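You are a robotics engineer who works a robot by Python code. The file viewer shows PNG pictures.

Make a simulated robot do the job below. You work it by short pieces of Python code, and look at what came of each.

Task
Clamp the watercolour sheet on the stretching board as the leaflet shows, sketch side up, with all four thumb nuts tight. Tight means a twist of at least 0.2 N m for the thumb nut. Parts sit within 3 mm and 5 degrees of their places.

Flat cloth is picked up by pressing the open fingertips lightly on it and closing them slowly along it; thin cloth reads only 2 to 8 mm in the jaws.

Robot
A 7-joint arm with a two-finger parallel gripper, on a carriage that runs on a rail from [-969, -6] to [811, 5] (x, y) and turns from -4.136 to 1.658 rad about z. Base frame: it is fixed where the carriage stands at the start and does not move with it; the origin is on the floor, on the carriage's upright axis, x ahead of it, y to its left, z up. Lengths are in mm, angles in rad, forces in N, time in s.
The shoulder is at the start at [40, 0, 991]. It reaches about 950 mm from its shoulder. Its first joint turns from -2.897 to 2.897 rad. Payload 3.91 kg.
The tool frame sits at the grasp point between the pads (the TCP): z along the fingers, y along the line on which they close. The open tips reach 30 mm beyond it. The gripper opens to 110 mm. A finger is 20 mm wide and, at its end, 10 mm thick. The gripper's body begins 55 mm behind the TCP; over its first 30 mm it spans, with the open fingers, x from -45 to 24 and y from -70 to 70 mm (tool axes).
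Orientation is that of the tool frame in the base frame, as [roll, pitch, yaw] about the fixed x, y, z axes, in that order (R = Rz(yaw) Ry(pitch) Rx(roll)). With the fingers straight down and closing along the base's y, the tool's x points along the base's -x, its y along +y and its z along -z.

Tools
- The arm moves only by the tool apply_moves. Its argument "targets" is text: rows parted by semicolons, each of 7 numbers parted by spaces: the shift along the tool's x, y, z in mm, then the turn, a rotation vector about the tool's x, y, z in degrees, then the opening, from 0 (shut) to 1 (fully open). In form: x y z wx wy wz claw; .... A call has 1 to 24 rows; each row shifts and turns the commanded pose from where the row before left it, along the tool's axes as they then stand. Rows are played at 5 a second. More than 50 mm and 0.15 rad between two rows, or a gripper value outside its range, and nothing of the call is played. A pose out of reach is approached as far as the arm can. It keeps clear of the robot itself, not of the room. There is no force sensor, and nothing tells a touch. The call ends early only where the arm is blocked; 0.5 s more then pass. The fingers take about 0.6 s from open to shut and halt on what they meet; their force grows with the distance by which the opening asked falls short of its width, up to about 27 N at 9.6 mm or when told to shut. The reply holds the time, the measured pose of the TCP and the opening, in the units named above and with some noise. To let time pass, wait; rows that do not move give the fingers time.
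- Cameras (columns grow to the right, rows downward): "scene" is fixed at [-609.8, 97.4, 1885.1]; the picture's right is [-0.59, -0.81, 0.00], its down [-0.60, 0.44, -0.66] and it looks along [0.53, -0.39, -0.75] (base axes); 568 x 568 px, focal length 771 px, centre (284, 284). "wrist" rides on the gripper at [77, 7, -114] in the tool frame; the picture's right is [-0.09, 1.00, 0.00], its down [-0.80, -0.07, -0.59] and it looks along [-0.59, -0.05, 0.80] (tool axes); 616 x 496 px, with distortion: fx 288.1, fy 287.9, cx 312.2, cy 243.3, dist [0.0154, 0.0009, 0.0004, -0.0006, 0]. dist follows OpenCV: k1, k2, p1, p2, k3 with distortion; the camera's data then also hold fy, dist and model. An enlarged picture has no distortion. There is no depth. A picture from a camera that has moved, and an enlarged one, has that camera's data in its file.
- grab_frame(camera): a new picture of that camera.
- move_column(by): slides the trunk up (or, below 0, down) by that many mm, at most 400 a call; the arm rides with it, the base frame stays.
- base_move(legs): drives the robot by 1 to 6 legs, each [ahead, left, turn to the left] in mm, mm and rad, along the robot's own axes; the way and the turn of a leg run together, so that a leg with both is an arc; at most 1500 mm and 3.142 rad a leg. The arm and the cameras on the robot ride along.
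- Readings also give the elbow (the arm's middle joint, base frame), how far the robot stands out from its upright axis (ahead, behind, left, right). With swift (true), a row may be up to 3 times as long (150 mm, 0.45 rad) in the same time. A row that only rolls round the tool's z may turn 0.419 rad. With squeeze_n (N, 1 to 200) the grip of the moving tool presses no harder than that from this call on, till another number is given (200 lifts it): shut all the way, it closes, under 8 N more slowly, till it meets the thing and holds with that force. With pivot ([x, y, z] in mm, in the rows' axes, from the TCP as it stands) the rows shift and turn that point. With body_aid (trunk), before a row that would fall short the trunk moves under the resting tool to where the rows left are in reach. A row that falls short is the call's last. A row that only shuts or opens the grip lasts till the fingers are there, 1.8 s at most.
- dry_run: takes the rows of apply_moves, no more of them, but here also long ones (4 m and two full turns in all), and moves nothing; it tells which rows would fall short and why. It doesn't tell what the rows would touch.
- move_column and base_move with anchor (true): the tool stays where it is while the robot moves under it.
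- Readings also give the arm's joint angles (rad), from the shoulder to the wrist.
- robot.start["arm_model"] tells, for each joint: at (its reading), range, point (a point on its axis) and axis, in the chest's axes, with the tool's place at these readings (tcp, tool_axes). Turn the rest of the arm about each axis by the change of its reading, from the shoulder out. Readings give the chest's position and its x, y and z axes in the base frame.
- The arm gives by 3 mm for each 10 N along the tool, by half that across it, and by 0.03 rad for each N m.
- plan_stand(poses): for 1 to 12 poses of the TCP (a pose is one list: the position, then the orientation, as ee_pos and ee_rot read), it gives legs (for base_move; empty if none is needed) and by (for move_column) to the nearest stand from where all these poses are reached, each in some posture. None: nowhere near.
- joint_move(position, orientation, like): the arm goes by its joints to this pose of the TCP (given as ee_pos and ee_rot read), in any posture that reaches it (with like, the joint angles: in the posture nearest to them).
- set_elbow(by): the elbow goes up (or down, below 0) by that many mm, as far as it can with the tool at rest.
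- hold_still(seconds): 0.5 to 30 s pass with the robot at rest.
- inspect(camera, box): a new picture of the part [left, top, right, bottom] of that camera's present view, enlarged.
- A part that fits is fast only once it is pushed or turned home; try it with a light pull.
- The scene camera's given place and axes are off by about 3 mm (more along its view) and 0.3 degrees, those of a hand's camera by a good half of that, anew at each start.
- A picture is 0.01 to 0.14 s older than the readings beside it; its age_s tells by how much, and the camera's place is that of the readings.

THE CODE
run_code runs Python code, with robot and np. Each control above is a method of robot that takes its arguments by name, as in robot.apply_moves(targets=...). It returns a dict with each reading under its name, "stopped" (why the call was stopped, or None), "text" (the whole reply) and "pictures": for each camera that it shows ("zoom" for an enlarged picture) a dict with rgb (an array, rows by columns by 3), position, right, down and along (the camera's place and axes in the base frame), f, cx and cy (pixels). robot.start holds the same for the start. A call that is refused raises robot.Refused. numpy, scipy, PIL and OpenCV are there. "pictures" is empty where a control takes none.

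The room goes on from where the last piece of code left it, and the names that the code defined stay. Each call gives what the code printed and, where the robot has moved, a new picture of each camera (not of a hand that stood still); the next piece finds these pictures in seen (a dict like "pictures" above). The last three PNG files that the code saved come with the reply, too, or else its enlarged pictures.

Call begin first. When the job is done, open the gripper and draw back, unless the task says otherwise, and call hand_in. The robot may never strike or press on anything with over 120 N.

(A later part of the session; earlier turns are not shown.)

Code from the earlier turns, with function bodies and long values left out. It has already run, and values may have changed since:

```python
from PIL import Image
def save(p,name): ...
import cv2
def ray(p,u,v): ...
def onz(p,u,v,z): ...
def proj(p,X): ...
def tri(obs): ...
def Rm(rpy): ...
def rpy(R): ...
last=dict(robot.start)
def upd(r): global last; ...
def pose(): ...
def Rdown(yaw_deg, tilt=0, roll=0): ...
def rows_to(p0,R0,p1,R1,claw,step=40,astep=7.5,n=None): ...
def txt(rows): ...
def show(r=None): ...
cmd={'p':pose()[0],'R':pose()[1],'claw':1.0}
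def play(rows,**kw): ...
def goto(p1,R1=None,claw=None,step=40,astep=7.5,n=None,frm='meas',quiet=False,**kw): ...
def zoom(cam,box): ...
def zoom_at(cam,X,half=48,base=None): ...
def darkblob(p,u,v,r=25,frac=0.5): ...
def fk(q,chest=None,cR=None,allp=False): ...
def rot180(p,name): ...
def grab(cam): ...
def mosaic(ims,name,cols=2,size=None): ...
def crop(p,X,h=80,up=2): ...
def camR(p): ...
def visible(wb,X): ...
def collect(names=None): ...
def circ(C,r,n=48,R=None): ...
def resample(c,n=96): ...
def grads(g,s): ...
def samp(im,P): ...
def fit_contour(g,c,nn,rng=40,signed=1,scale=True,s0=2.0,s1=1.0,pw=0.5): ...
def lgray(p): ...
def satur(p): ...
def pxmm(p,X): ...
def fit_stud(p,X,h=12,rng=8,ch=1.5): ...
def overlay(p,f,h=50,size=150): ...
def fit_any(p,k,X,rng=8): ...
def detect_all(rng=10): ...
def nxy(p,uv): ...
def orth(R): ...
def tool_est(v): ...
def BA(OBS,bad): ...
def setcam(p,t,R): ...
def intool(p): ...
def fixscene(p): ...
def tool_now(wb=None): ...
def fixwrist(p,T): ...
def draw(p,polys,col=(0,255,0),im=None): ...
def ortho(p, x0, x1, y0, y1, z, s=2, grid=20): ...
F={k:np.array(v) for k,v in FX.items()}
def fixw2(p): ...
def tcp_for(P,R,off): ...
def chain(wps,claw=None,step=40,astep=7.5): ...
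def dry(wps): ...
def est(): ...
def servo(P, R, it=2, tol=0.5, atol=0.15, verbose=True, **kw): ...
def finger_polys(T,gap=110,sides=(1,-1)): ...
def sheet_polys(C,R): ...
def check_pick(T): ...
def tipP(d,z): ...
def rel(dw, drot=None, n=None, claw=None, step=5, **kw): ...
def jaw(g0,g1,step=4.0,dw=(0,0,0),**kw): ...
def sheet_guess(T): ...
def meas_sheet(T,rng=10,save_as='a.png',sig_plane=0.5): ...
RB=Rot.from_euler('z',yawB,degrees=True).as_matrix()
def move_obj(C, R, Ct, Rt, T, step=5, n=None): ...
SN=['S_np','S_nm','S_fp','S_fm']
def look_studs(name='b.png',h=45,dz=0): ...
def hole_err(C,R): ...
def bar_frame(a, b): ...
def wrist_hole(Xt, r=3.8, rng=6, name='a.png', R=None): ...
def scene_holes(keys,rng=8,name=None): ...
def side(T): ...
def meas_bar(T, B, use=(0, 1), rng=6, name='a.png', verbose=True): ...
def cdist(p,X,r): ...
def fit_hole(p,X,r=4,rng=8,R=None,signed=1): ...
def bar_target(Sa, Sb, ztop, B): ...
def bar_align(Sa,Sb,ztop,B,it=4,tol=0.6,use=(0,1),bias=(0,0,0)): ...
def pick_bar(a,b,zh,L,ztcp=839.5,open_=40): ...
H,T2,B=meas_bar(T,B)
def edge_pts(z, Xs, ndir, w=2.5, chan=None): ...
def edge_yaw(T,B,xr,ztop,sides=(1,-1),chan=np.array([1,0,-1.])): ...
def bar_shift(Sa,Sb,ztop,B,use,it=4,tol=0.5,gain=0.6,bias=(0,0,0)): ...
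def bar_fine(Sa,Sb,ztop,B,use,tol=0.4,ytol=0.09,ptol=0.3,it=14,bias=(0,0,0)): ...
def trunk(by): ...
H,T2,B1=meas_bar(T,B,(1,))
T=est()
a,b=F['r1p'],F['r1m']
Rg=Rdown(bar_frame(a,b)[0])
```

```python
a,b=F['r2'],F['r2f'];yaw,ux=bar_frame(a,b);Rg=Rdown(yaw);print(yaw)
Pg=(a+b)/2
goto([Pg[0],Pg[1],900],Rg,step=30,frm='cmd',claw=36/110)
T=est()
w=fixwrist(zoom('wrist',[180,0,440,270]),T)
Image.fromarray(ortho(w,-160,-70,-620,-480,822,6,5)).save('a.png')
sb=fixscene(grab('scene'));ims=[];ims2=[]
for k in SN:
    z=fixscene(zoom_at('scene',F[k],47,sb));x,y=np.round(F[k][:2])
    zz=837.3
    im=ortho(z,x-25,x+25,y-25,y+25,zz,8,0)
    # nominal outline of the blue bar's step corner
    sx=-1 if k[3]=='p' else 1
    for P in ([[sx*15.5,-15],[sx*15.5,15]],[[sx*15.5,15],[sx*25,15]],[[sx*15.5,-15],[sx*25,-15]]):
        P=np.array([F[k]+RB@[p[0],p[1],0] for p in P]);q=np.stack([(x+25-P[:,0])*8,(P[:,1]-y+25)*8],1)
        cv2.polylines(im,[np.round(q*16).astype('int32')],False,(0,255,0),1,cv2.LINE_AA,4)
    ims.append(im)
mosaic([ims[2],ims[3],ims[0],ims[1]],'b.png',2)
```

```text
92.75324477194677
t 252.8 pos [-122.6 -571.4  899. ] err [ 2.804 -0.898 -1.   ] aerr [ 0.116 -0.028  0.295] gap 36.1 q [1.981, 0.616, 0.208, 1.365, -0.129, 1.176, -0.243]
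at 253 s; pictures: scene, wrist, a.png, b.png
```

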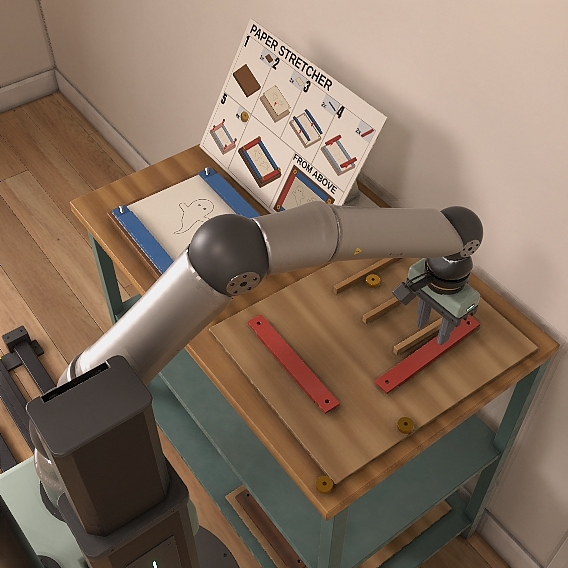

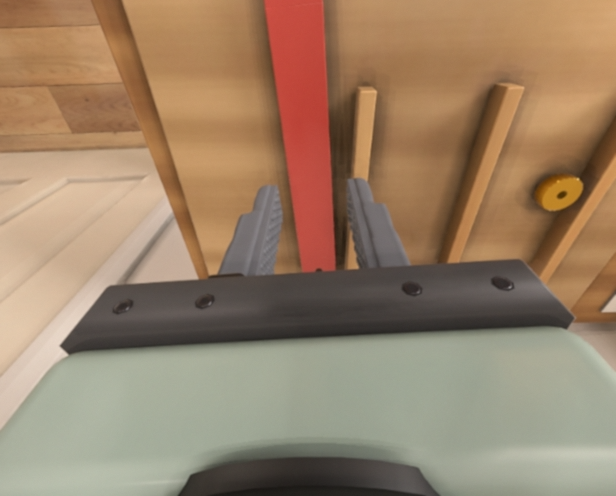

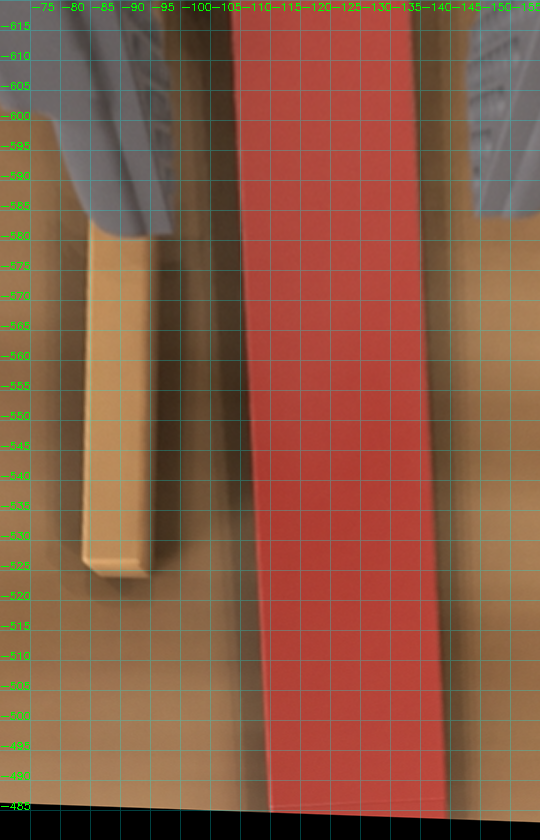

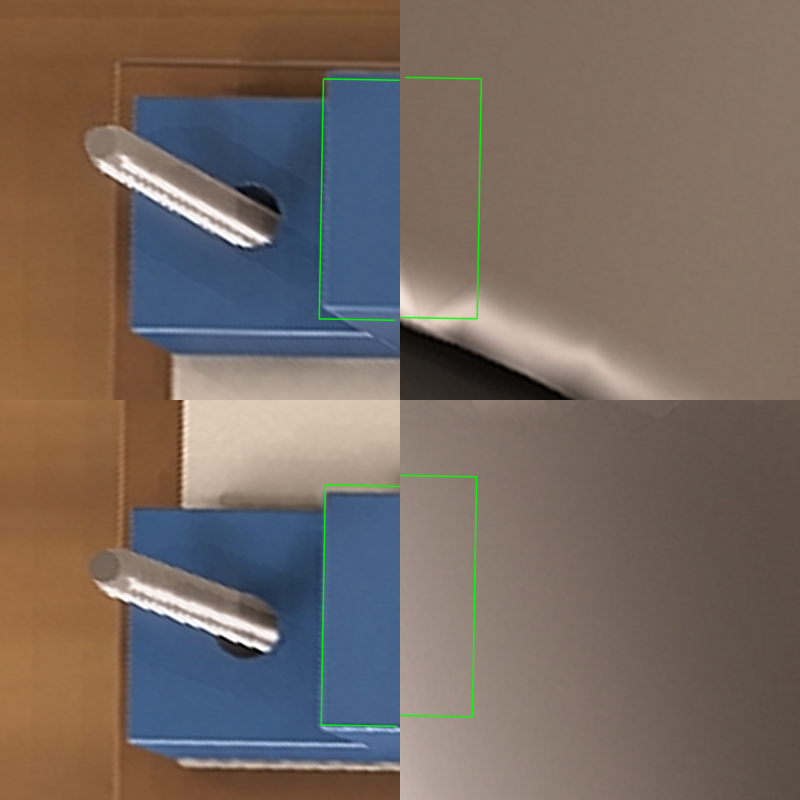

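```python
Pg=(a+b)/2;Pg[2]=839.5
T=servo(Pg+[0,0,22],Rg,it=3,step=10,tol=0.8,atol=0.4)
T=servo(Pg,Rg,it=1,step=4)
jaw(36,28,step=4);play([[0,0,0,0,0,0,0]]*3);cmd['claw']=0;show()
c=T[1].T@((a+b)/2-T[0]);c[1]=0;c[2]=0.5*(c[2]+839.5-820.3)
B=dict(c=c,pitch=0.,L=100,sig=np.array([0.7,0.15,0.7,10]))
rel([0,0,6],step=1.5);rel([0,0,24],step=4);T=est();show()
H,T2,B1=meas_bar(T,B);print(H);cmd.update(p=T2[0],R=T2[1])
```

```text
t 257.3 at [-126.134 -570.641  861.389] err [-0.73  -0.139 -0.111] aerr [-0.241 -0.372 -0.327] gap 36.1 q [1.983, 0.651, 0.194, 1.414, -0.124, 1.086, -0.243]
t 259.8 at [-125.912 -569.257  839.719] err [-0.508  1.244  0.219] aerr [-0.002  0.033  0.157] gap 36.1 q [1.974, 0.672, 0.183, 1.44, -0.133, 1.042, -0.243]
t 261.2 pos [-126.0, -569.8, 838.8] rot [3.141, 0.001, 1.622] gap 28.8 q [1.974, 0.674, 0.183, 1.442, -0.133, 1.04, -0.243] stop None
t 264.4 pos [-124.8, -570.4, 868.1] rot [3.141, 0.001, 1.622] gap 28.8 q [1.97, 0.642, 0.182, 1.405, -0.122, 1.105, -0.251] stop None
  used [(0, np.float64(3.8))] dtool [ 0.4  0.1  0.1  0.1 -0.  -0.3] bar in tool [-1.11  0.03 19.13] pitch mrad 3.4 cost 0.5
[[-129.736 -471.775  849.972]
 [-119.369 -671.506  849.488]]
at 264 s; pictures: scene, wrist, a.png
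```

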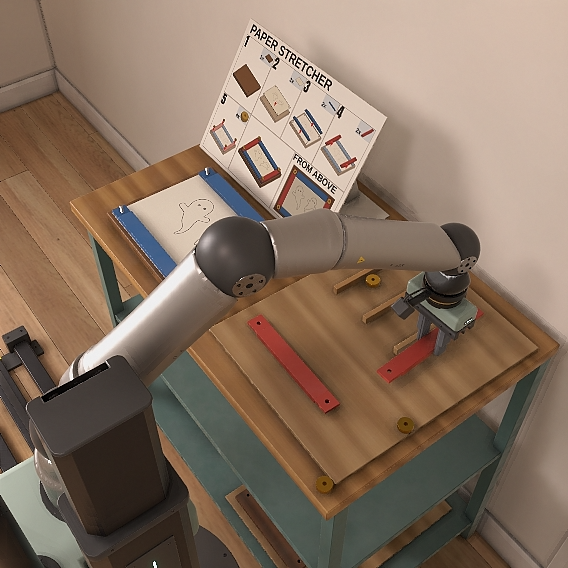

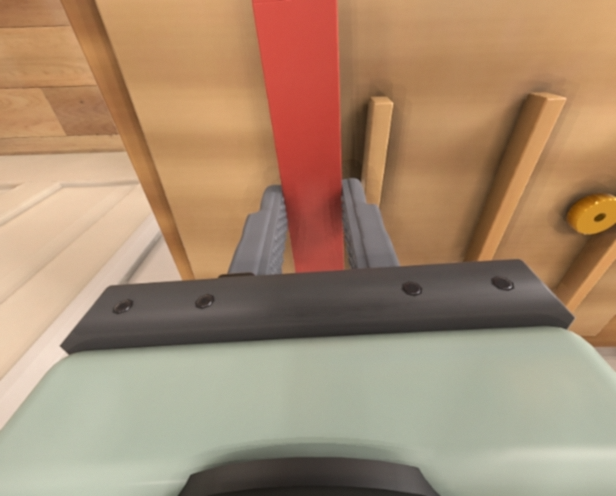

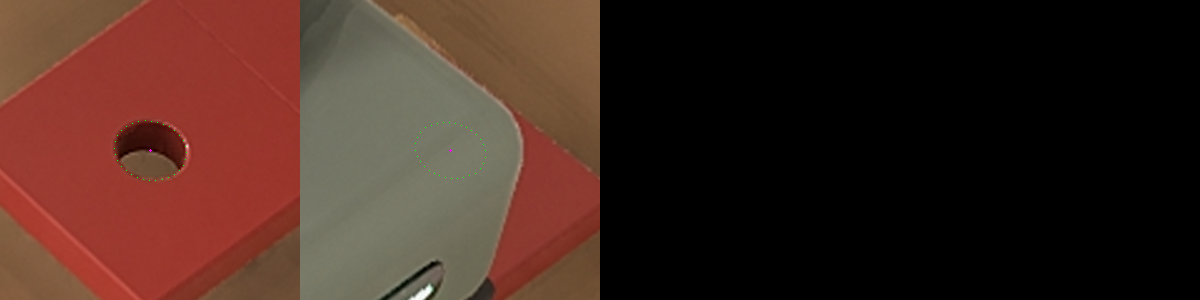

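```python
goto([-125,-570,925],step=6,frm='cmd');goto([20,-420,925],Rdown(30),step=15,astep=4,frm='cmd')
T=est();H,T2,B1=meas_bar(T,B);print(H)
goto([20,-410,925],Rdown(10),step=15,astep=4,frm='cmd')
T=est();H,T2,B=meas_bar(T,B1);print(H);cmd.update(p=T2[0],R=T2[1])
Pt,Rt=bar_target(F['S_np'],F['S_fp'],848.5+6+20,B);print(Pt)
goto([100,-410,925],Rt,step=15,astep=4,frm='cmd');goto([Pt[0],Pt[1],925],Rt,step=15,frm='cmd');goto(Pt,Rt,step=6,frm='cmd')
T=est();H,T2,B1=meas_bar(T,B);print(H-[F['S_np'],F['S_fp']]);print(last['elbow'])
```

```text
t 266.7 pos [-125.9 -569.7  926.1] err [-0.9  0.3  1.1] aerr [ 0.003 -0.049 -0.037] gap 28.8 q [1.983, 0.597, 0.204, 1.321, -0.122, 1.236, -0.253]
t 270.3 pos [  21.2 -420.4  924.4] err [ 1.2 -0.4 -0.6] aerr [-0.321  0.146 -0.263] gap 28.8 q [1.66, 0.154, 0.049, 1.981, -0.012, 1.002, 1.018]
  used [(0, np.float64(3.9)), (1, np.float64(3.9))] dtool [ 0.4 -0.6  0.1 -0.  -0.1 -1.1] bar in tool [-1.14  0.04 19.16] pitch mrad 1.8 cost 1.7
[[ 107.249 -371.836  905.671]
 [ -66.5   -470.887  906.053]]
t 272.1 pos [  20.2 -412.9  925.5] err [ 0.2 -2.9  0.5] aerr [-0.262  0.303 -0.202] gap 28.8 q [1.62, 0.133, 0.003, 2.009, -0.005, 0.997, 1.356]
  used [(0, np.float64(4.1)), (1, np.float64(4.0))] dtool [ 0.7 -0.1  0.2 -0.   0.1 -1.3] bar in tool [-0.75  0.05 19.02] pitch mrad 1.2 cost 1.9
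[[ 118.134 -394.774  905.496]
 [ -78.983 -428.603  906.151]]
[ 485.229 -407.816  893.515]
t 276.9 pos [  99.2 -410.9  925.4] err [-0.8 -0.9  0.4] aerr [ 0.014  0.091 -0.171] gap 28.8 q [1.641, 0.143, 0.234, 1.997, -0.042, 1.005, 0.206]
t 283.1 pos [ 481.9 -407.4  927. ] err [-3.329  0.416  2.   ] aerr [ 0.017  0.206 -0.286] gap 28.8 q [0.976, 0.637, 0.382, 1.285, -0.236, 1.267, 1.004]
t 284.5 pos [ 484.  -405.5  892.6] err [-1.229  2.316 -0.915] aerr [ 0.014  0.091 -0.286] gap 28.8 q [0.986, 0.667, 0.401, 1.332, -0.264, 1.196, 1.028]
  used [(1, np.float64(4.4))] dtool [ 0.1 -0.4  0.4 -0.3 -0.   0.1] bar in tool [-0.9   0.06 18.79] pitch mrad 0.9 cost 0.6
[[ 0.72   2.097 26.82 ]
 [-0.125  1.914 26.328]]
[197.6, -211.2, 1197.6]
at 285 s; pictures: scene, wrist, a.png
```

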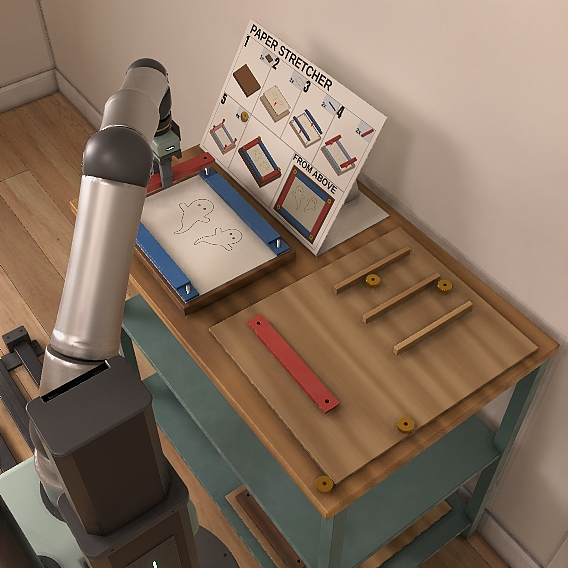

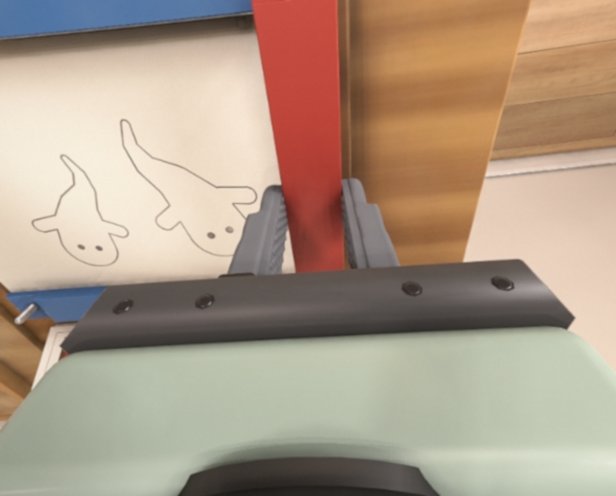

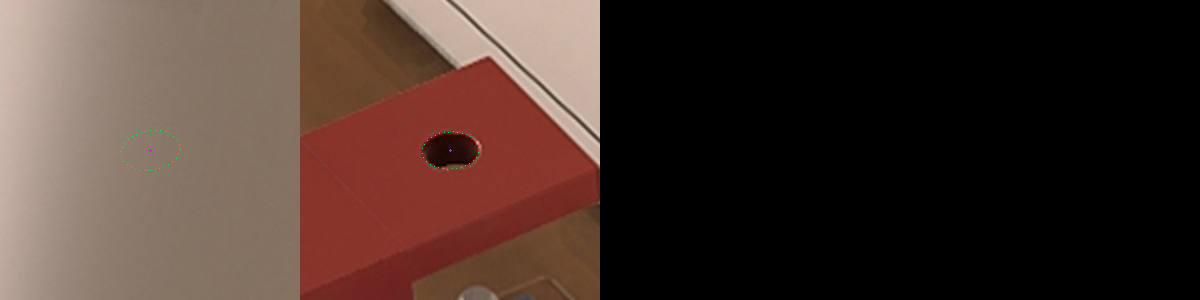

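```python
r=upd(robot.set_elbow(by=-70));show();print(last['elbow'])
T=est();H,T2,B1=meas_bar(T,B);print(H-[F['S_np'],F['S_fp']])
```

```text
t 286.5 pos [483.8, -405.9, 892.9] rot [-3.14, 0.001, 1.547] gap 28.8 q [1.358, 0.942, 1.18, 1.332, -0.859, 1.412, 1.379] stop None
[142.8, -301.5, 1130.8]
  used [(0, np.float64(4.2)), (1, np.float64(2.7))] dtool [ 3.2 -0.  -1.8  7.8 -0.7  8.4] bar in tool [-0.73  0.24 20.15] pitch mrad 11.1 cost 159.3
[[ 2.889  2.2   24.692]
 [ 3.669  2.017 20.623]]
at 287 s; pictures: scene, wrist, a.png
```

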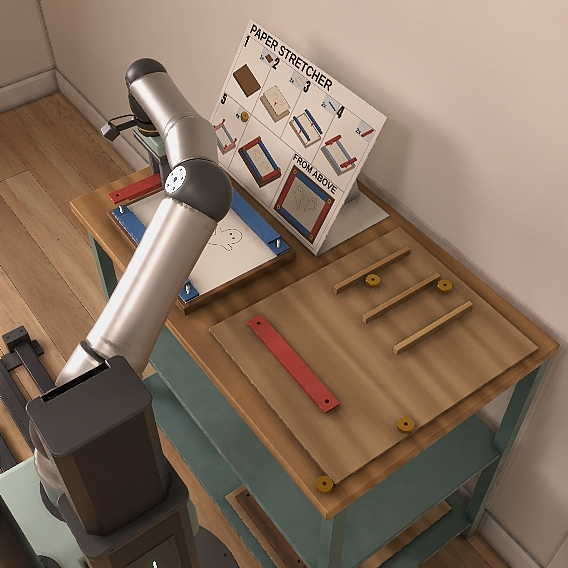

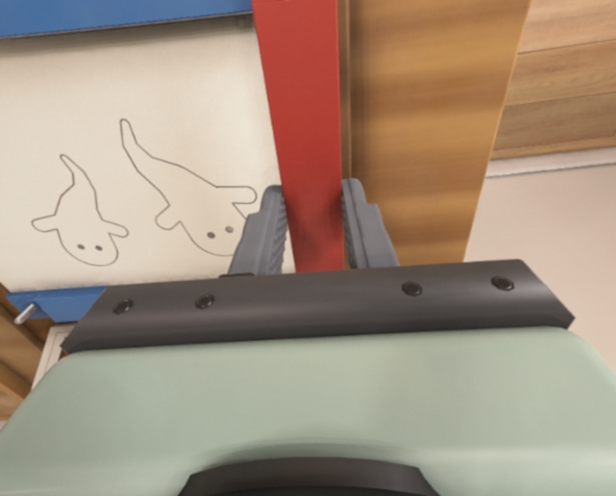

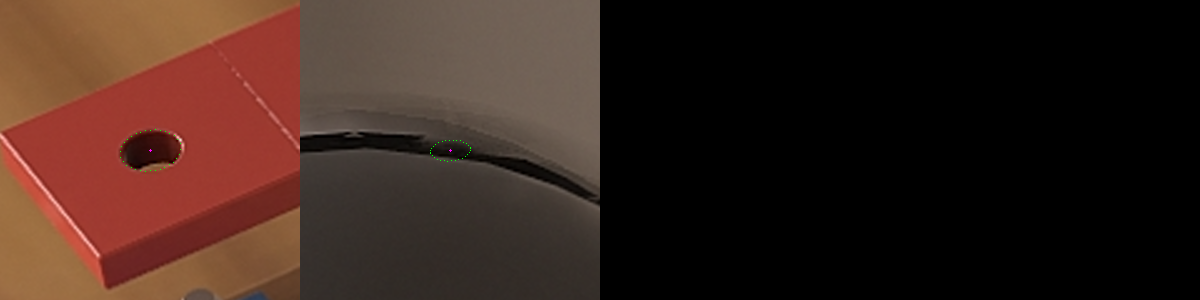

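```python
r=upd(robot.set_elbow(by=43));show();print(last['elbow'])
T=est();H,T2,B1=meas_bar(T,B);print(H-[F['S_np'],F['S_fp']])
```

```text
t 288.0 pos [484.3, -405.5, 892.9] rot [-3.14, 0.001, 1.547] gap 28.8 q [1.223, 0.782, 0.838, 1.332, -0.579, 1.278, 1.223] stop None
[163.7, -258.5, 1173.1]
  used [(0, np.float64(4.3)), (1, np.float64(4.5))] dtool [-0.2 -0.   0.1 -0.1  0.  -0.7] bar in tool [-0.75  0.04 18.98] pitch mrad 1.1 cost 0.4
[[ 0.624  1.941 26.746]
 [-0.343  1.76  26.203]]
at 289 s; pictures: scene, wrist, a.png
```

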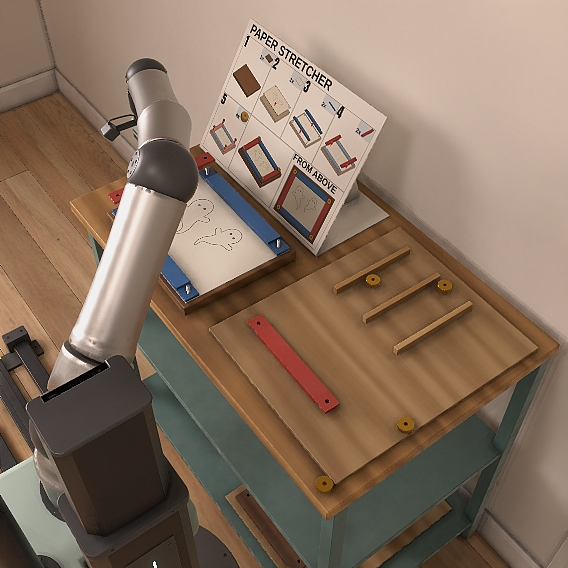

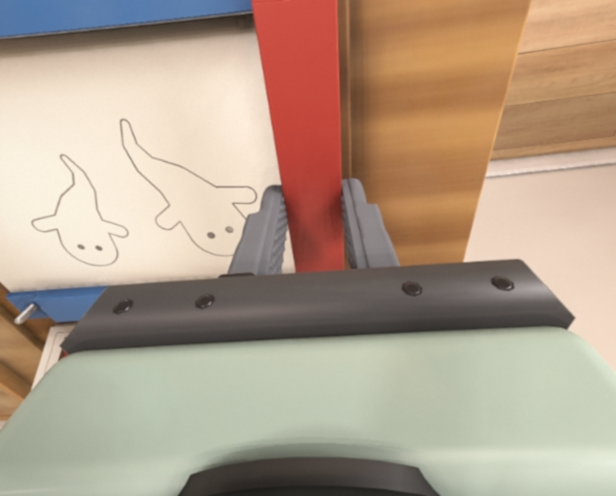

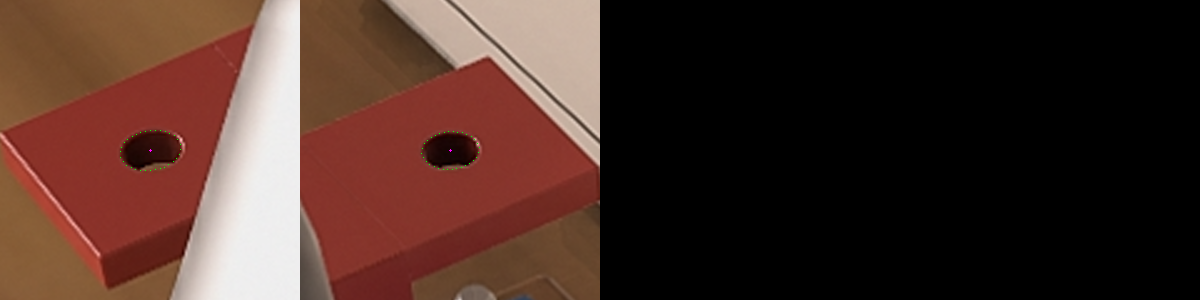

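```python
rel([0.2,-1.6,0],n=2);trunk(-17)
H,T2,B1=bar_fine(F['S_np'],F['S_fp'],848.5+6+3.5,B,(0,1),tol=0.5,ytol=0.25,ptol=0.35,it=8,bias=(0.4,0,0))
print(H-[F['S_np'],F['S_fp']])
```

```text
err [-0.41  0.46 -0.06] yaw -0.25 pitch 0.01 roll 0.12
 err [-0.39  0.48  0.03] yaw -0.26 pitch 0.02 roll 0.11
 err [-0.23  0.35 -0.34] yaw 0.27 pitch -0.01 roll 0.02
 err [-0.1   0.09  0.67] yaw 0.26 pitch -0.00 roll 0.04
 err [-0.1   0.14  0.67] yaw 0.25 pitch 0.00 roll 0.04
[[-0.137  0.247 10.288]
 [ 0.732  0.031  9.755]]
at 295 s; pictures: scene, wrist, a.png
```

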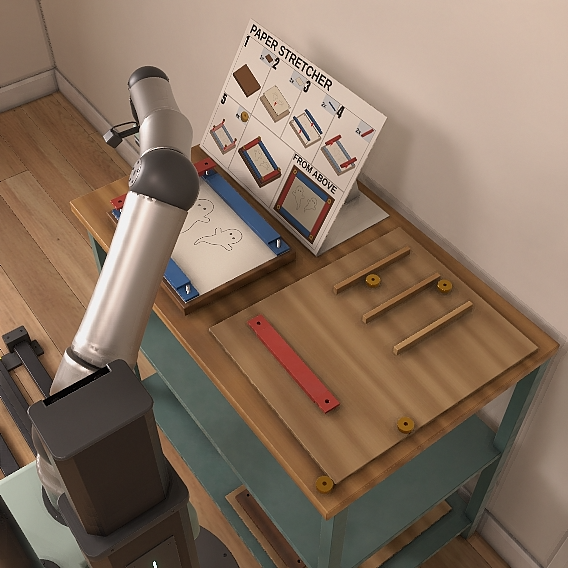

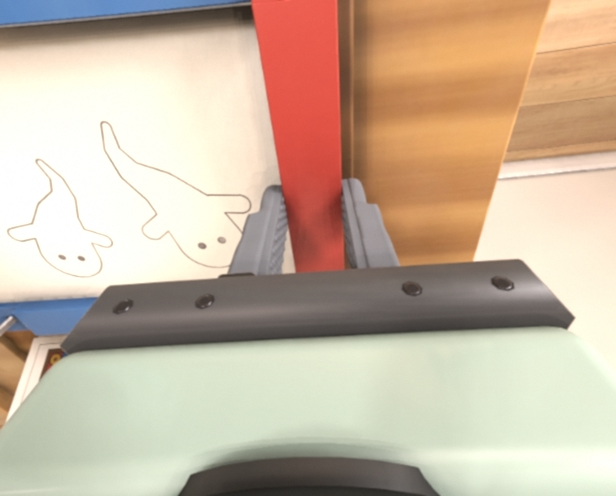

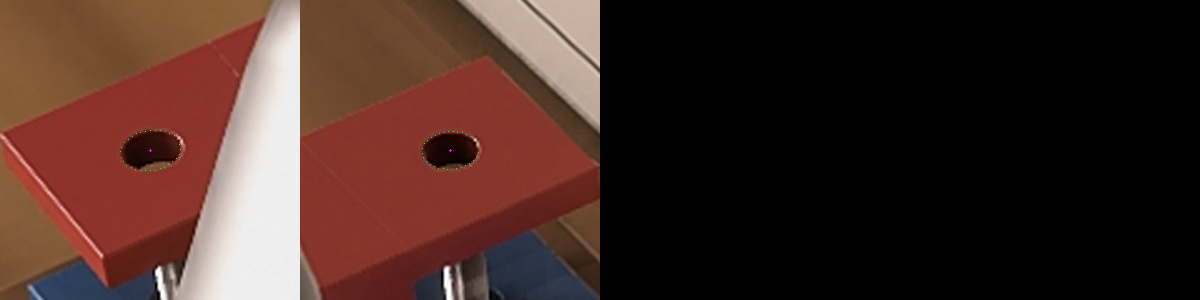

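```python
trunk(-5);trunk(-3);trunk(-4);T=est();print(T[0]);show()
look_studs(h=70,dz=-4)
```

```text
[ 485.213 -408.094  864.685]
t 297.4 pos [484.6, -407.2, 864.3] rot [-3.142, 0.0, 1.556] gap 28.8 q [1.222, 0.787, 0.834, 1.326, -0.581, 1.278, 1.213] stop None
at 297 s; pictures: scene, wrist, b.png
```

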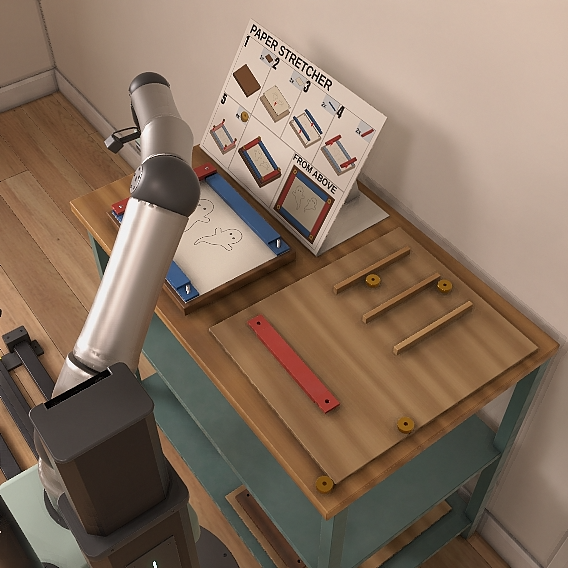

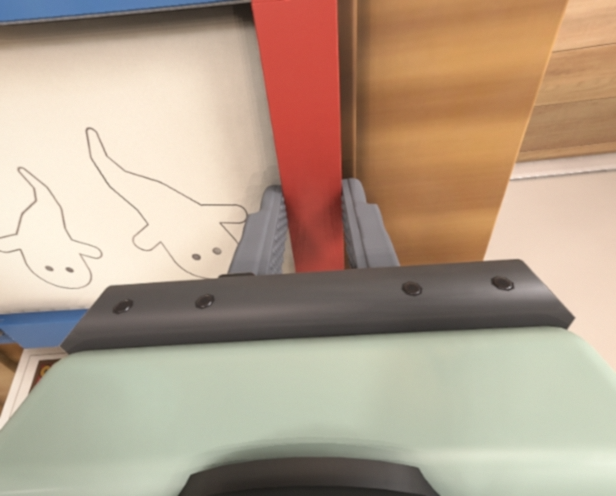

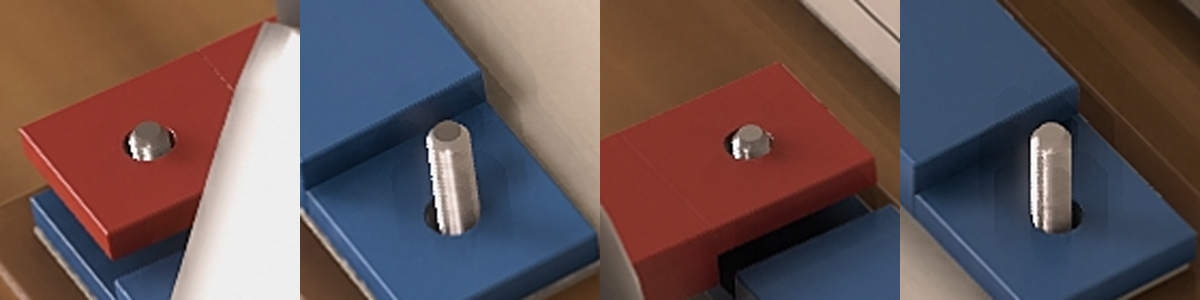

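```python
trunk(-4.5);T=est();print(T[0]);look_studs('a.png',h=70,dz=-8)
trunk(-3.5);T=est();print(T[0]);show();look_studs('b.png',h=70,dz=-8)
```

```text
[ 485.944 -408.162  859.104]
[ 486.081 -407.709  856.673]
t 300.0 pos [485.6, -407.9, 855.7] rot [-3.142, 0.0, 1.556] gap 28.8 q [1.222, 0.784, 0.833, 1.325, -0.578, 1.281, 1.21] stop None
at 300 s; pictures: scene, wrist, a.png, b.png
```

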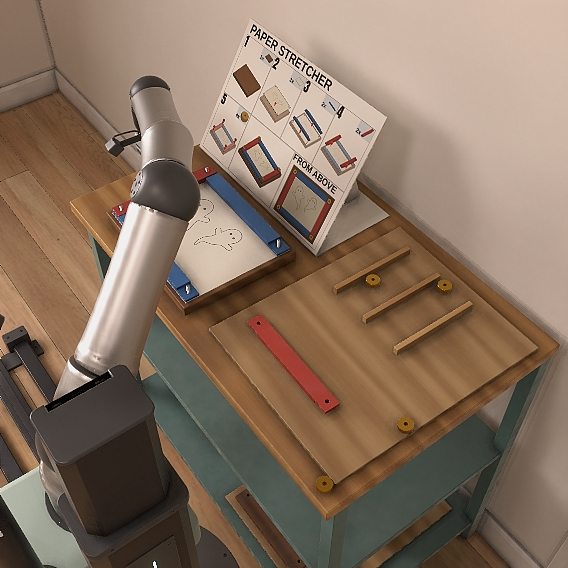

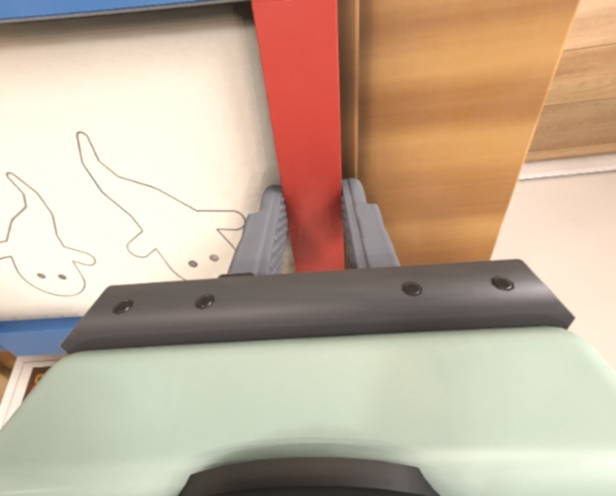

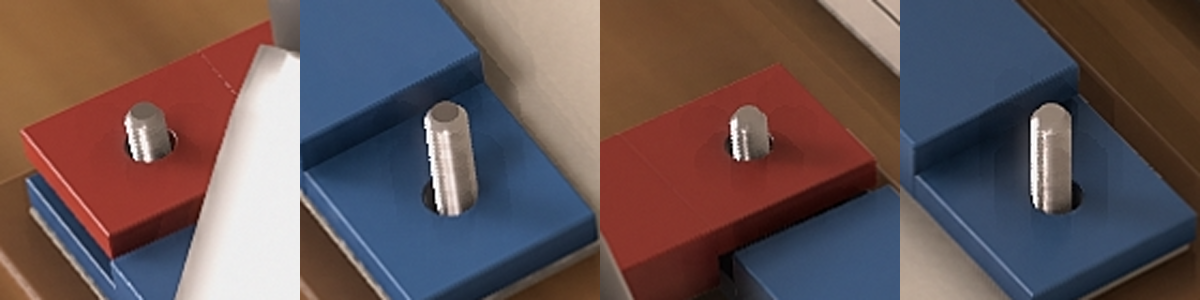

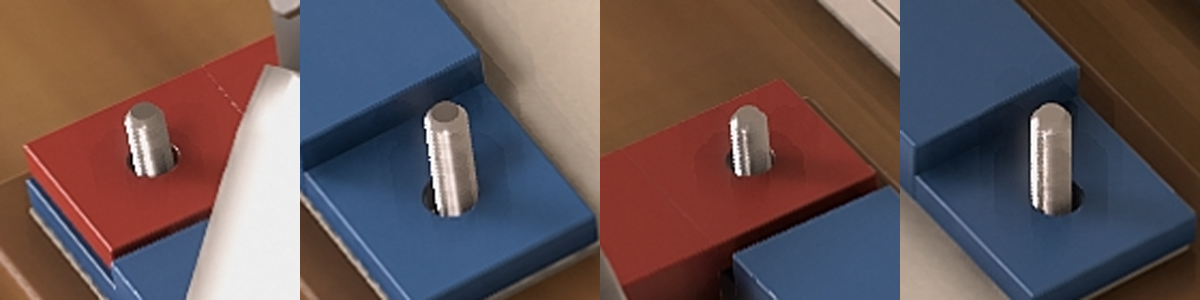

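```python
jaw(28,40,step=4);trunk(70);look_studs('b.png',h=70,dz=-8)
T=est();cmd.update(p=T[0],R=T[1]);print(last['chest position'])
o=scene_holes(['r1p','r1m']);a,b=o['r1p'],o['r1m'];Rg=Rdown(bar_frame(a,b)[0])
goto([0,-368,930],Rg,step=30,frm='cmd');goto([0,-368,880],Rg,step=20,frm='cmd')
B=pick_bar(a,b,820.3,100)
```

```text
[-0.8, -0.6, 954.3]
r1p [  99.37  -369.926  820.255] [-0.027 -0.042  0.   ] 4.5
r1m [-100.588 -366.11   820.349] [-0.051 -0.002  0.   ] 4.5
t 306.6 pos [  -2.5 -369.6  926.9] err [-2.5 -1.6 -3.1] aerr [ 0.033 -0.058  0.005] gap 40.5 q [2.147, 0.091, 0.478, 2.168, -0.051, 0.895, 1.522]
t 307.6 pos [  -0.7 -368.   879.1] err [-0.7  0.  -0.9] aerr [ 0.033 -0.058  0.12 ] gap 40.5 q [2.1, 0.176, 0.454, 2.232, -0.11, 0.756, 1.587]
t 310.5 at [  -0.537 -367.659  859.069] err [ 0.072  0.359 -0.431] aerr [ 0.08  -0.077  0.088] gap 40.5 q [2.121, 0.223, 0.482, 2.253, -0.157, 0.698, 1.63]
t 312.7 at [  -0.204 -368.202  840.865] err [ 0.405 -0.184  1.365] aerr [-0.263  0.206  0.085] gap 40.5 q [2.091, 0.262, 0.456, 2.272, -0.197, 0.637, 1.67]
t 314.5 pos [-0.1, -368.4, 840.4] rot [3.138, 0.004, -0.017] gap 29.1 q [2.091, 0.262, 0.456, 2.272, -0.197, 0.637, 1.669] stop None
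t 317.6 pos [-0.7, -367.8, 870.0] rot [3.137, 0.004, -0.017] gap 29.1 q [2.108, 0.192, 0.464, 2.246, -0.134, 0.723, 1.609] stop None
  used [(1, np.float64(3.9))] dtool [-0.1  0.2 -0.2  0.  -0.1 -0.2] bar in tool [-0.45 -0.02 20.09] pitch mrad 4.2 cost 0.3
[[  98.497 -369.554  850.681]
 [-101.472 -366.019  850.562]]
at 318 s; pictures: scene, wrist, b.png, a.png
```

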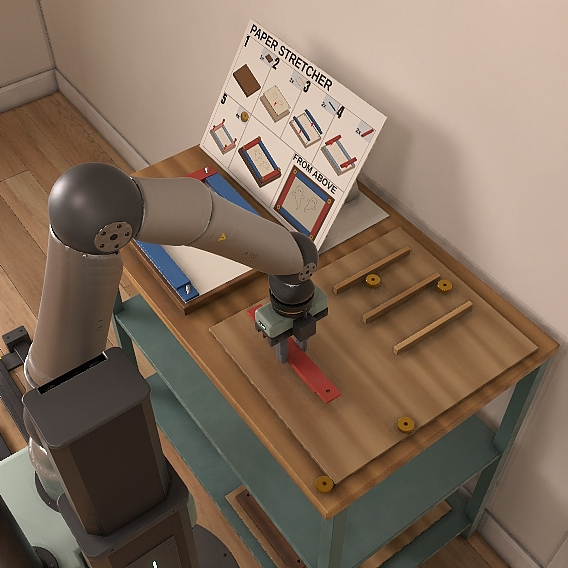

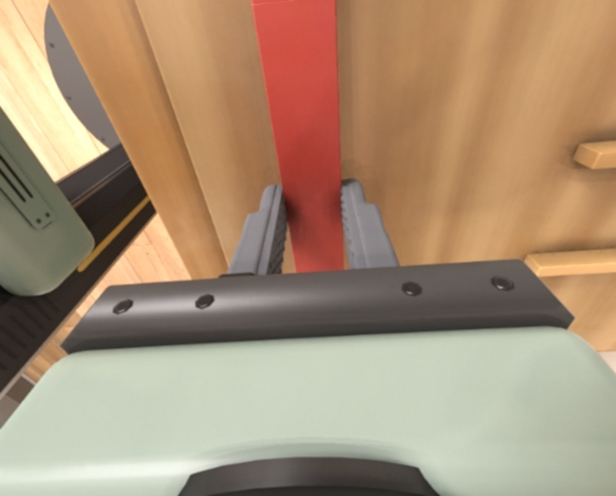

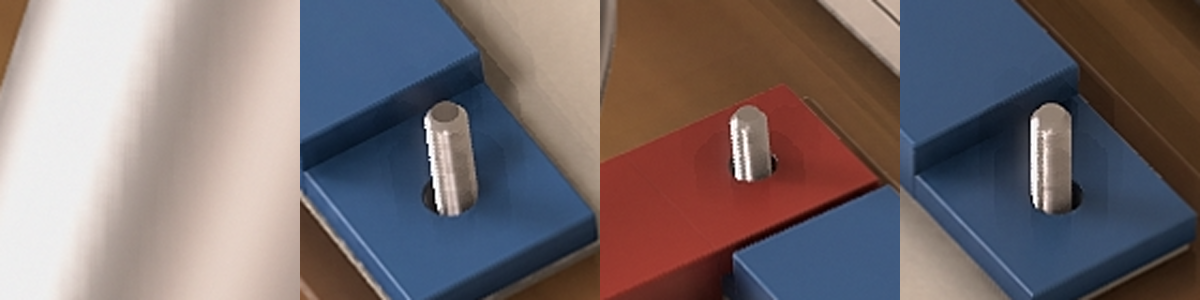

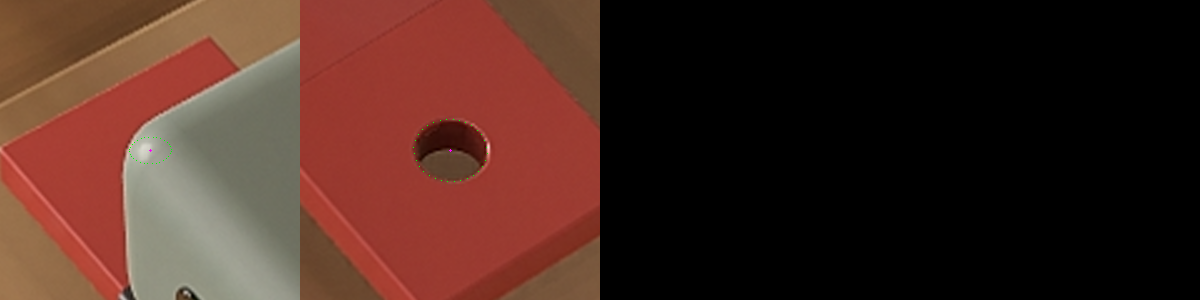

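```python
goto([0,-370,925],step=6,frm='cmd');goto([20,-410,925],Rdown(25),step=15,astep=4,frm='cmd')
T=est();H,T2,B1=meas_bar(T,B);print(H)
goto([40,-410,925],Rdown(45),step=15,astep=4,frm='cmd')
T=est();H,T2,B=meas_bar(T,B1);print(H);cmd.update(p=T2[0],R=T2[1])
Pt,Rt=bar_target(F['S_nm'],F['S_fm'],848.5+6+20,B);print(Pt)
goto([Pt[0],Pt[1],925],Rt,step=15,astep=4,frm='cmd');goto(Pt,Rt,step=6,frm='cmd')
T=est();H,T2,B1=meas_bar(T,B);print(H-[F['S_nm'],F['S_fm']]);print(last['elbow'])
```

```text
t 320.0 pos [   1.2 -370.   923.3] err [ 1.2  0.  -1.7] aerr [-0.027  0.025  0.04 ] gap 29.1 q [2.11, 0.094, 0.456, 2.176, -0.058, 0.876, 1.539]
t 321.7 pos [  19.7 -411.1  923.5] err [-0.3 -1.1 -1.5] aerr [ 0.276 -0.377 -0.133] gap 29.1 q [2.136, 0.213, 0.572, 2.054, -0.138, 0.918, 1.22]
  used [(0, np.float64(4.0)), (1, np.float64(4.1))] dtool [ 0.2 -0.2  0.1 -0.1  0.  -0.4] bar in tool [-0.35  0.   19.99] pitch mrad 2.2 cost 0.4
[[ 110.202 -369.482  904.111]
 [ -71.52  -452.991  902.301]]
t 323.6 pos [  41.  -410.9  922.6] err [ 1.  -0.9 -2.4] aerr [ 0.307 -0.179 -0.309] gap 29.1 q [2.122, 0.215, 0.616, 2.058, -0.154, 0.918, 0.939]
  used [(0, np.float64(3.9)), (1, np.float64(4.2))] dtool [ 0.1 -0.1 -0.1 -0.   0.  -0.1] bar in tool [-0.35  0.01 20.05] pitch mrad 2.2 cost 0.1
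[[ 111.671 -340.997  903.745]
 [ -30.879 -481.273  902.262]]
[ 225.453 -403.671  894.552]
t 327.1 pos [ 223.6 -401.8  924.2] err [-1.853  1.871 -0.8  ] aerr [-0.05  -0.09   0.185] gap 29.1 q [1.85, 0.342, 0.838, 1.96, -0.307, 0.967, 0.723]
t 328.5 pos [ 224.9 -401.2  894. ] err [-0.553  2.471 -0.552] aerr [-0.05 -0.09  0.07] gap 29.1 q [1.808, 0.384, 0.799, 1.998, -0.351, 0.895, 0.764]
  used [(0, np.float64(4.2)), (1, np.float64(4.4))] dtool [ 0.2 -0.4  0.   0.4 -0.   0.5] bar in tool [-0.48  0.02 20.03] pitch mrad 2.8 cost 0.7
[[-1.037  2.012 26.796]
 [-0.613  1.786 26.421]]
[25.7, -168.0, 1295.2]
at 329 s; pictures: scene, wrist, a.png
```

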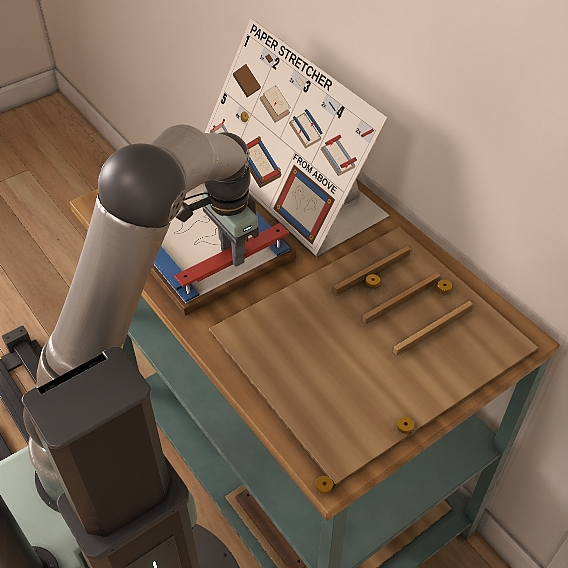

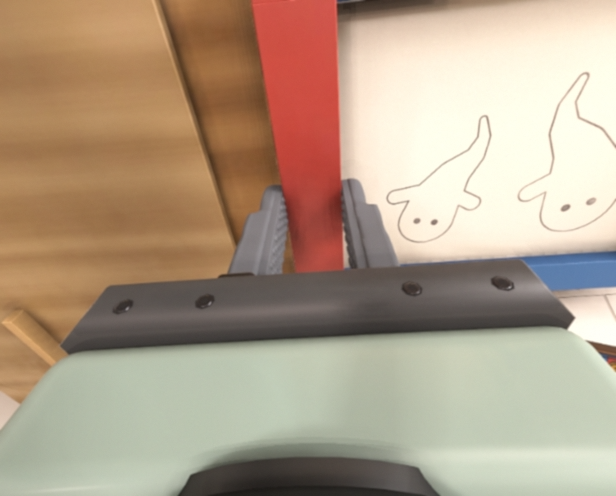

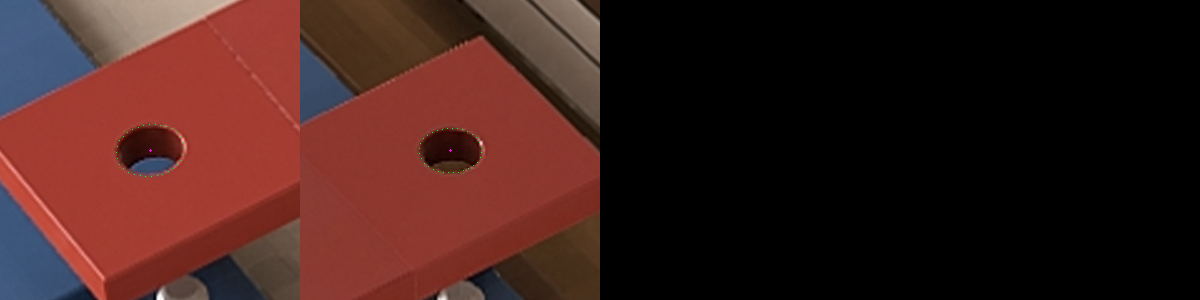

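```python
rel([0.3,-1.7,0],n=2);trunk(-17)
H,T2,B1=bar_fine(F['S_nm'],F['S_fm'],848.5+6+3.5,B,(0,1),tol=0.45,ytol=0.25,ptol=0.35,it=10,bias=(-0.5,0,0))
e=H-[F['S_nm'],F['S_fm']];print(e)
if np.abs(e[:,:2]).max()<1.2:
    trunk(-5);trunk(-3);trunk(-4);T=est();print(T[0]);show()
    look_studs(h=70,dz=-4)
```

```text
err [ 0.31 -1.44 -1.28] yaw 0.11 pitch 0.01 roll -0.19
 err [ 0.31 -1.48 -0.37] yaw 0.09 pitch 0.02 roll -0.17
 err [-0.32 -0.28  0.9 ] yaw 0.06 pitch 0.02 roll -0.12
[[-0.924 -0.171 10.683]
 [-0.717 -0.394 10.324]]
[ 224.103 -403.52   866.3  ]
t 335.4 pos [223.9, -403.6, 865.6] rot [3.138, 0.003, 1.554] gap 29.1 q [1.822, 0.398, 0.817, 1.991, -0.368, 0.899, 0.777] stop None
at 335 s; pictures: scene, wrist, a.png, b.png
```

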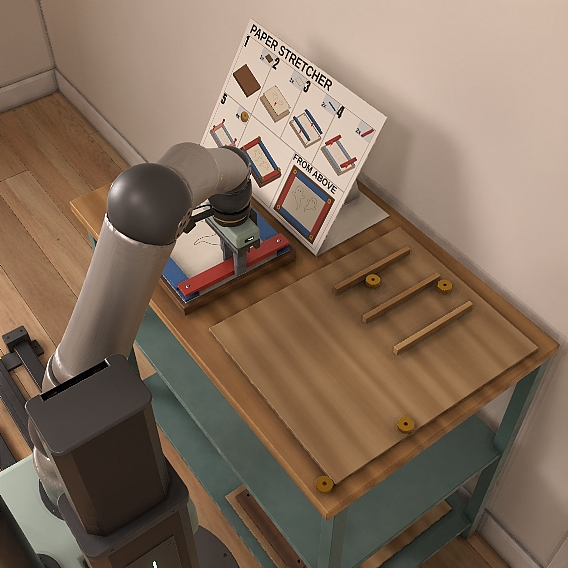

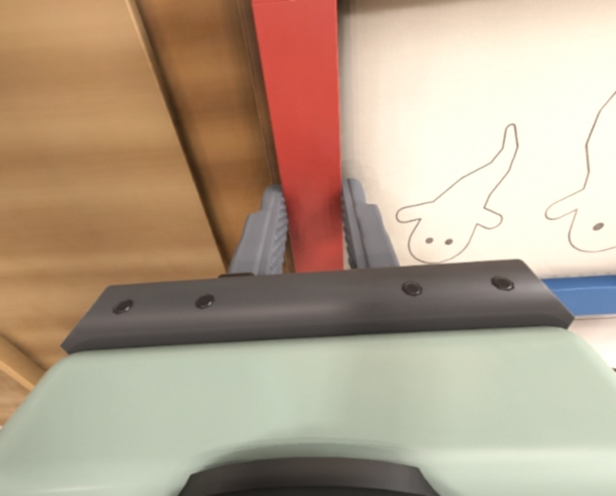

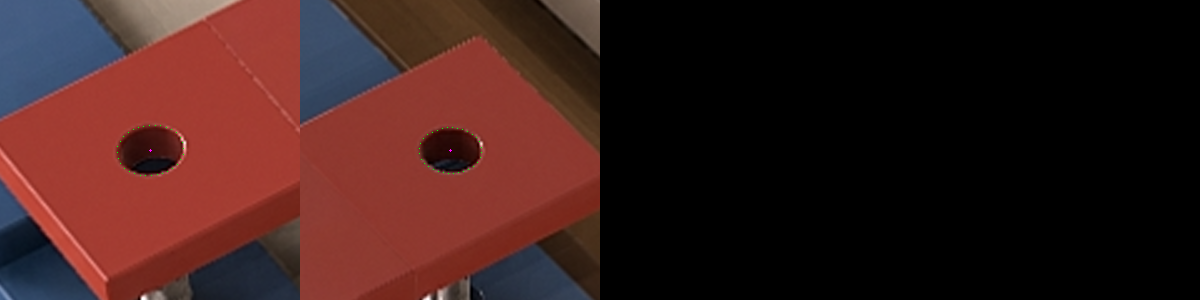

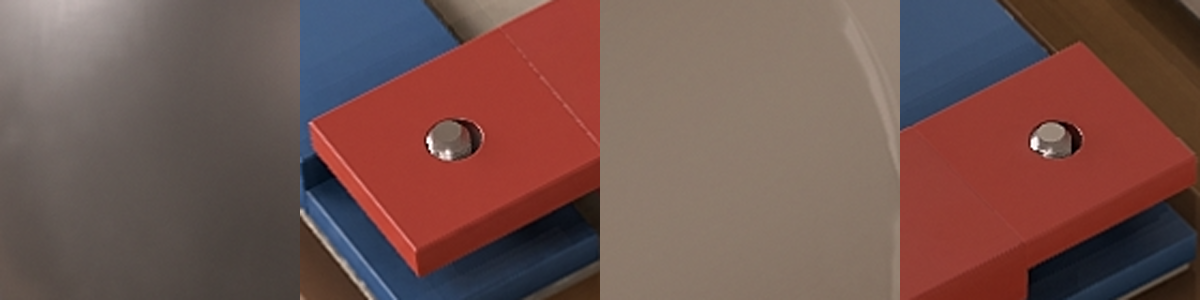

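```python
trunk(-4.5);T=est();print(T[0]);look_studs('a.png',h=70,dz=-8)
trunk(-4.3);T=est();print(T[0]);show();look_studs('b.png',h=70,dz=-8)
```

```text
[ 224.732 -403.668  861.441]
[ 224.047 -404.379  857.093]
t 337.8 pos [224.5, -403.1, 856.7] rot [3.138, 0.003, 1.554] gap 29.1 q [1.824, 0.394, 0.817, 1.991, -0.365, 0.902, 0.773] stop None
at 338 s; pictures: scene, wrist, a.png, b.png
```

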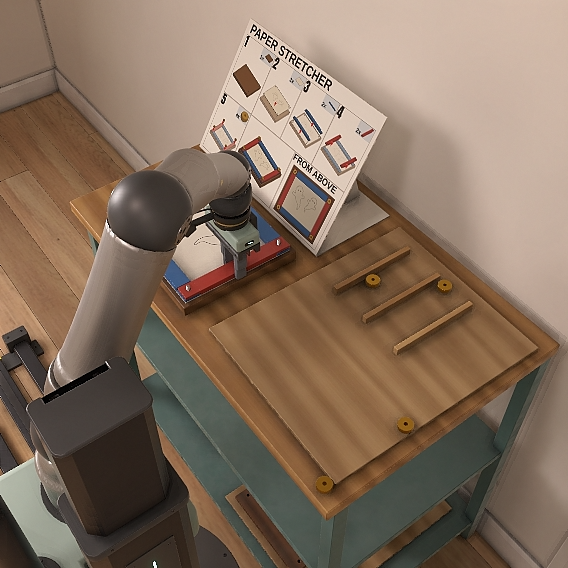

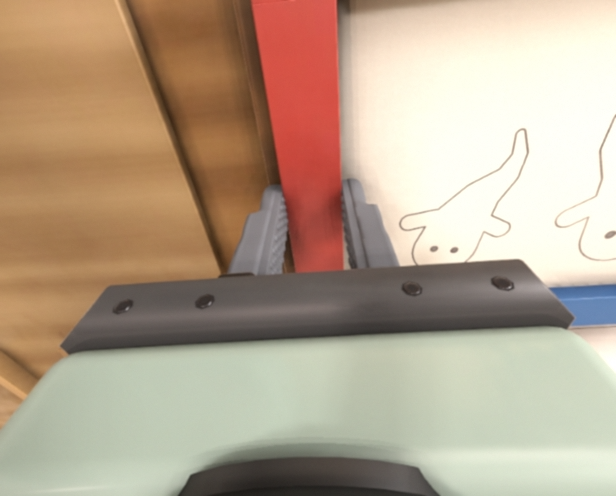

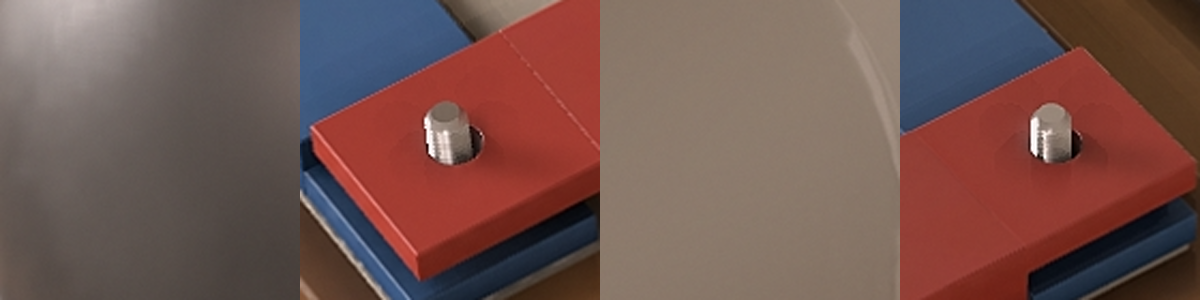

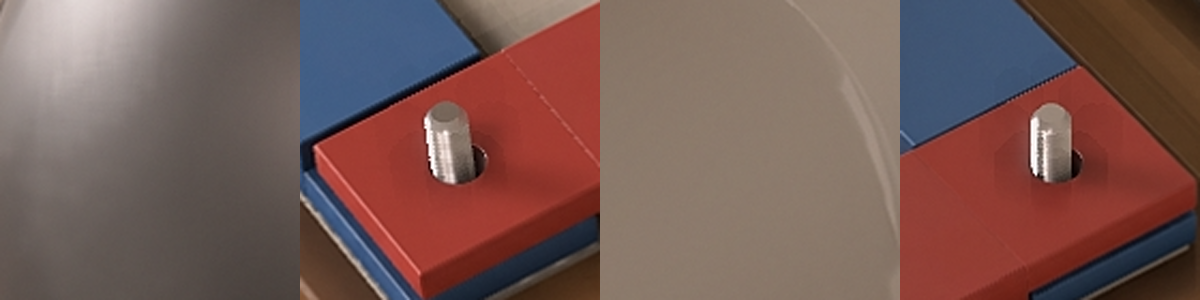

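```python
jaw(28,40,step=4);trunk(50)
T=est();cmd.update(p=T[0],R=T[1]);print(last['chest position'])
goto([224,-403,940],step=20,frm='cmd')
goto([-209,-430,930],Rdown(90),step=35,frm='cmd');goto([-209,-440,885],Rdown(90),step=20,frm='cmd')
r=upd(robot.set_elbow(by=30));print(last['elbow'])
look_studs('b.png',h=80,dz=-10)
T=est()
Xt=T[1].T@(F['n1']-T[0]);z=intool(zoom_at('wrist',Xt,41,intool(grab('wrist'))))
Rl=T[1].T
im=draw(z,[np.vstack([c,c[:1]]) for c in (circ(Xt,3.25),circ(Xt,13),circ(Xt+[0,0,10],13))]);Image.fromarray(im).save('a.png')
```

```text
[-1.1, -0.9, 965.1]
t 341.0 pos [ 226.3 -402.6  941.3] err [2.3 0.4 1.3] aerr [-0.021 -0.045  0.066] gap 39.5 q [1.848, 0.335, 0.841, 1.953, -0.3, 0.976, 0.723]
t 344.8 pos [-209.4 -432.2  928.5] err [-0.4 -2.2 -1.5] aerr [ 0.229 -0.091  0.011] gap 39.5 q [2.238, 0.393, 0.176, 1.773, -0.08, 0.984, -0.459]
t 345.9 pos [-209.6 -439.5  887.1] err [-0.6  0.5  2.1] aerr [ 0.229 -0.034  0.012] gap 39.5 q [2.211, 0.466, 0.159, 1.791, -0.093, 0.894, -0.44]
[-81.1, -166.1, 1285.5]
at 347 s; pictures: scene, wrist, b.png, a.png
```

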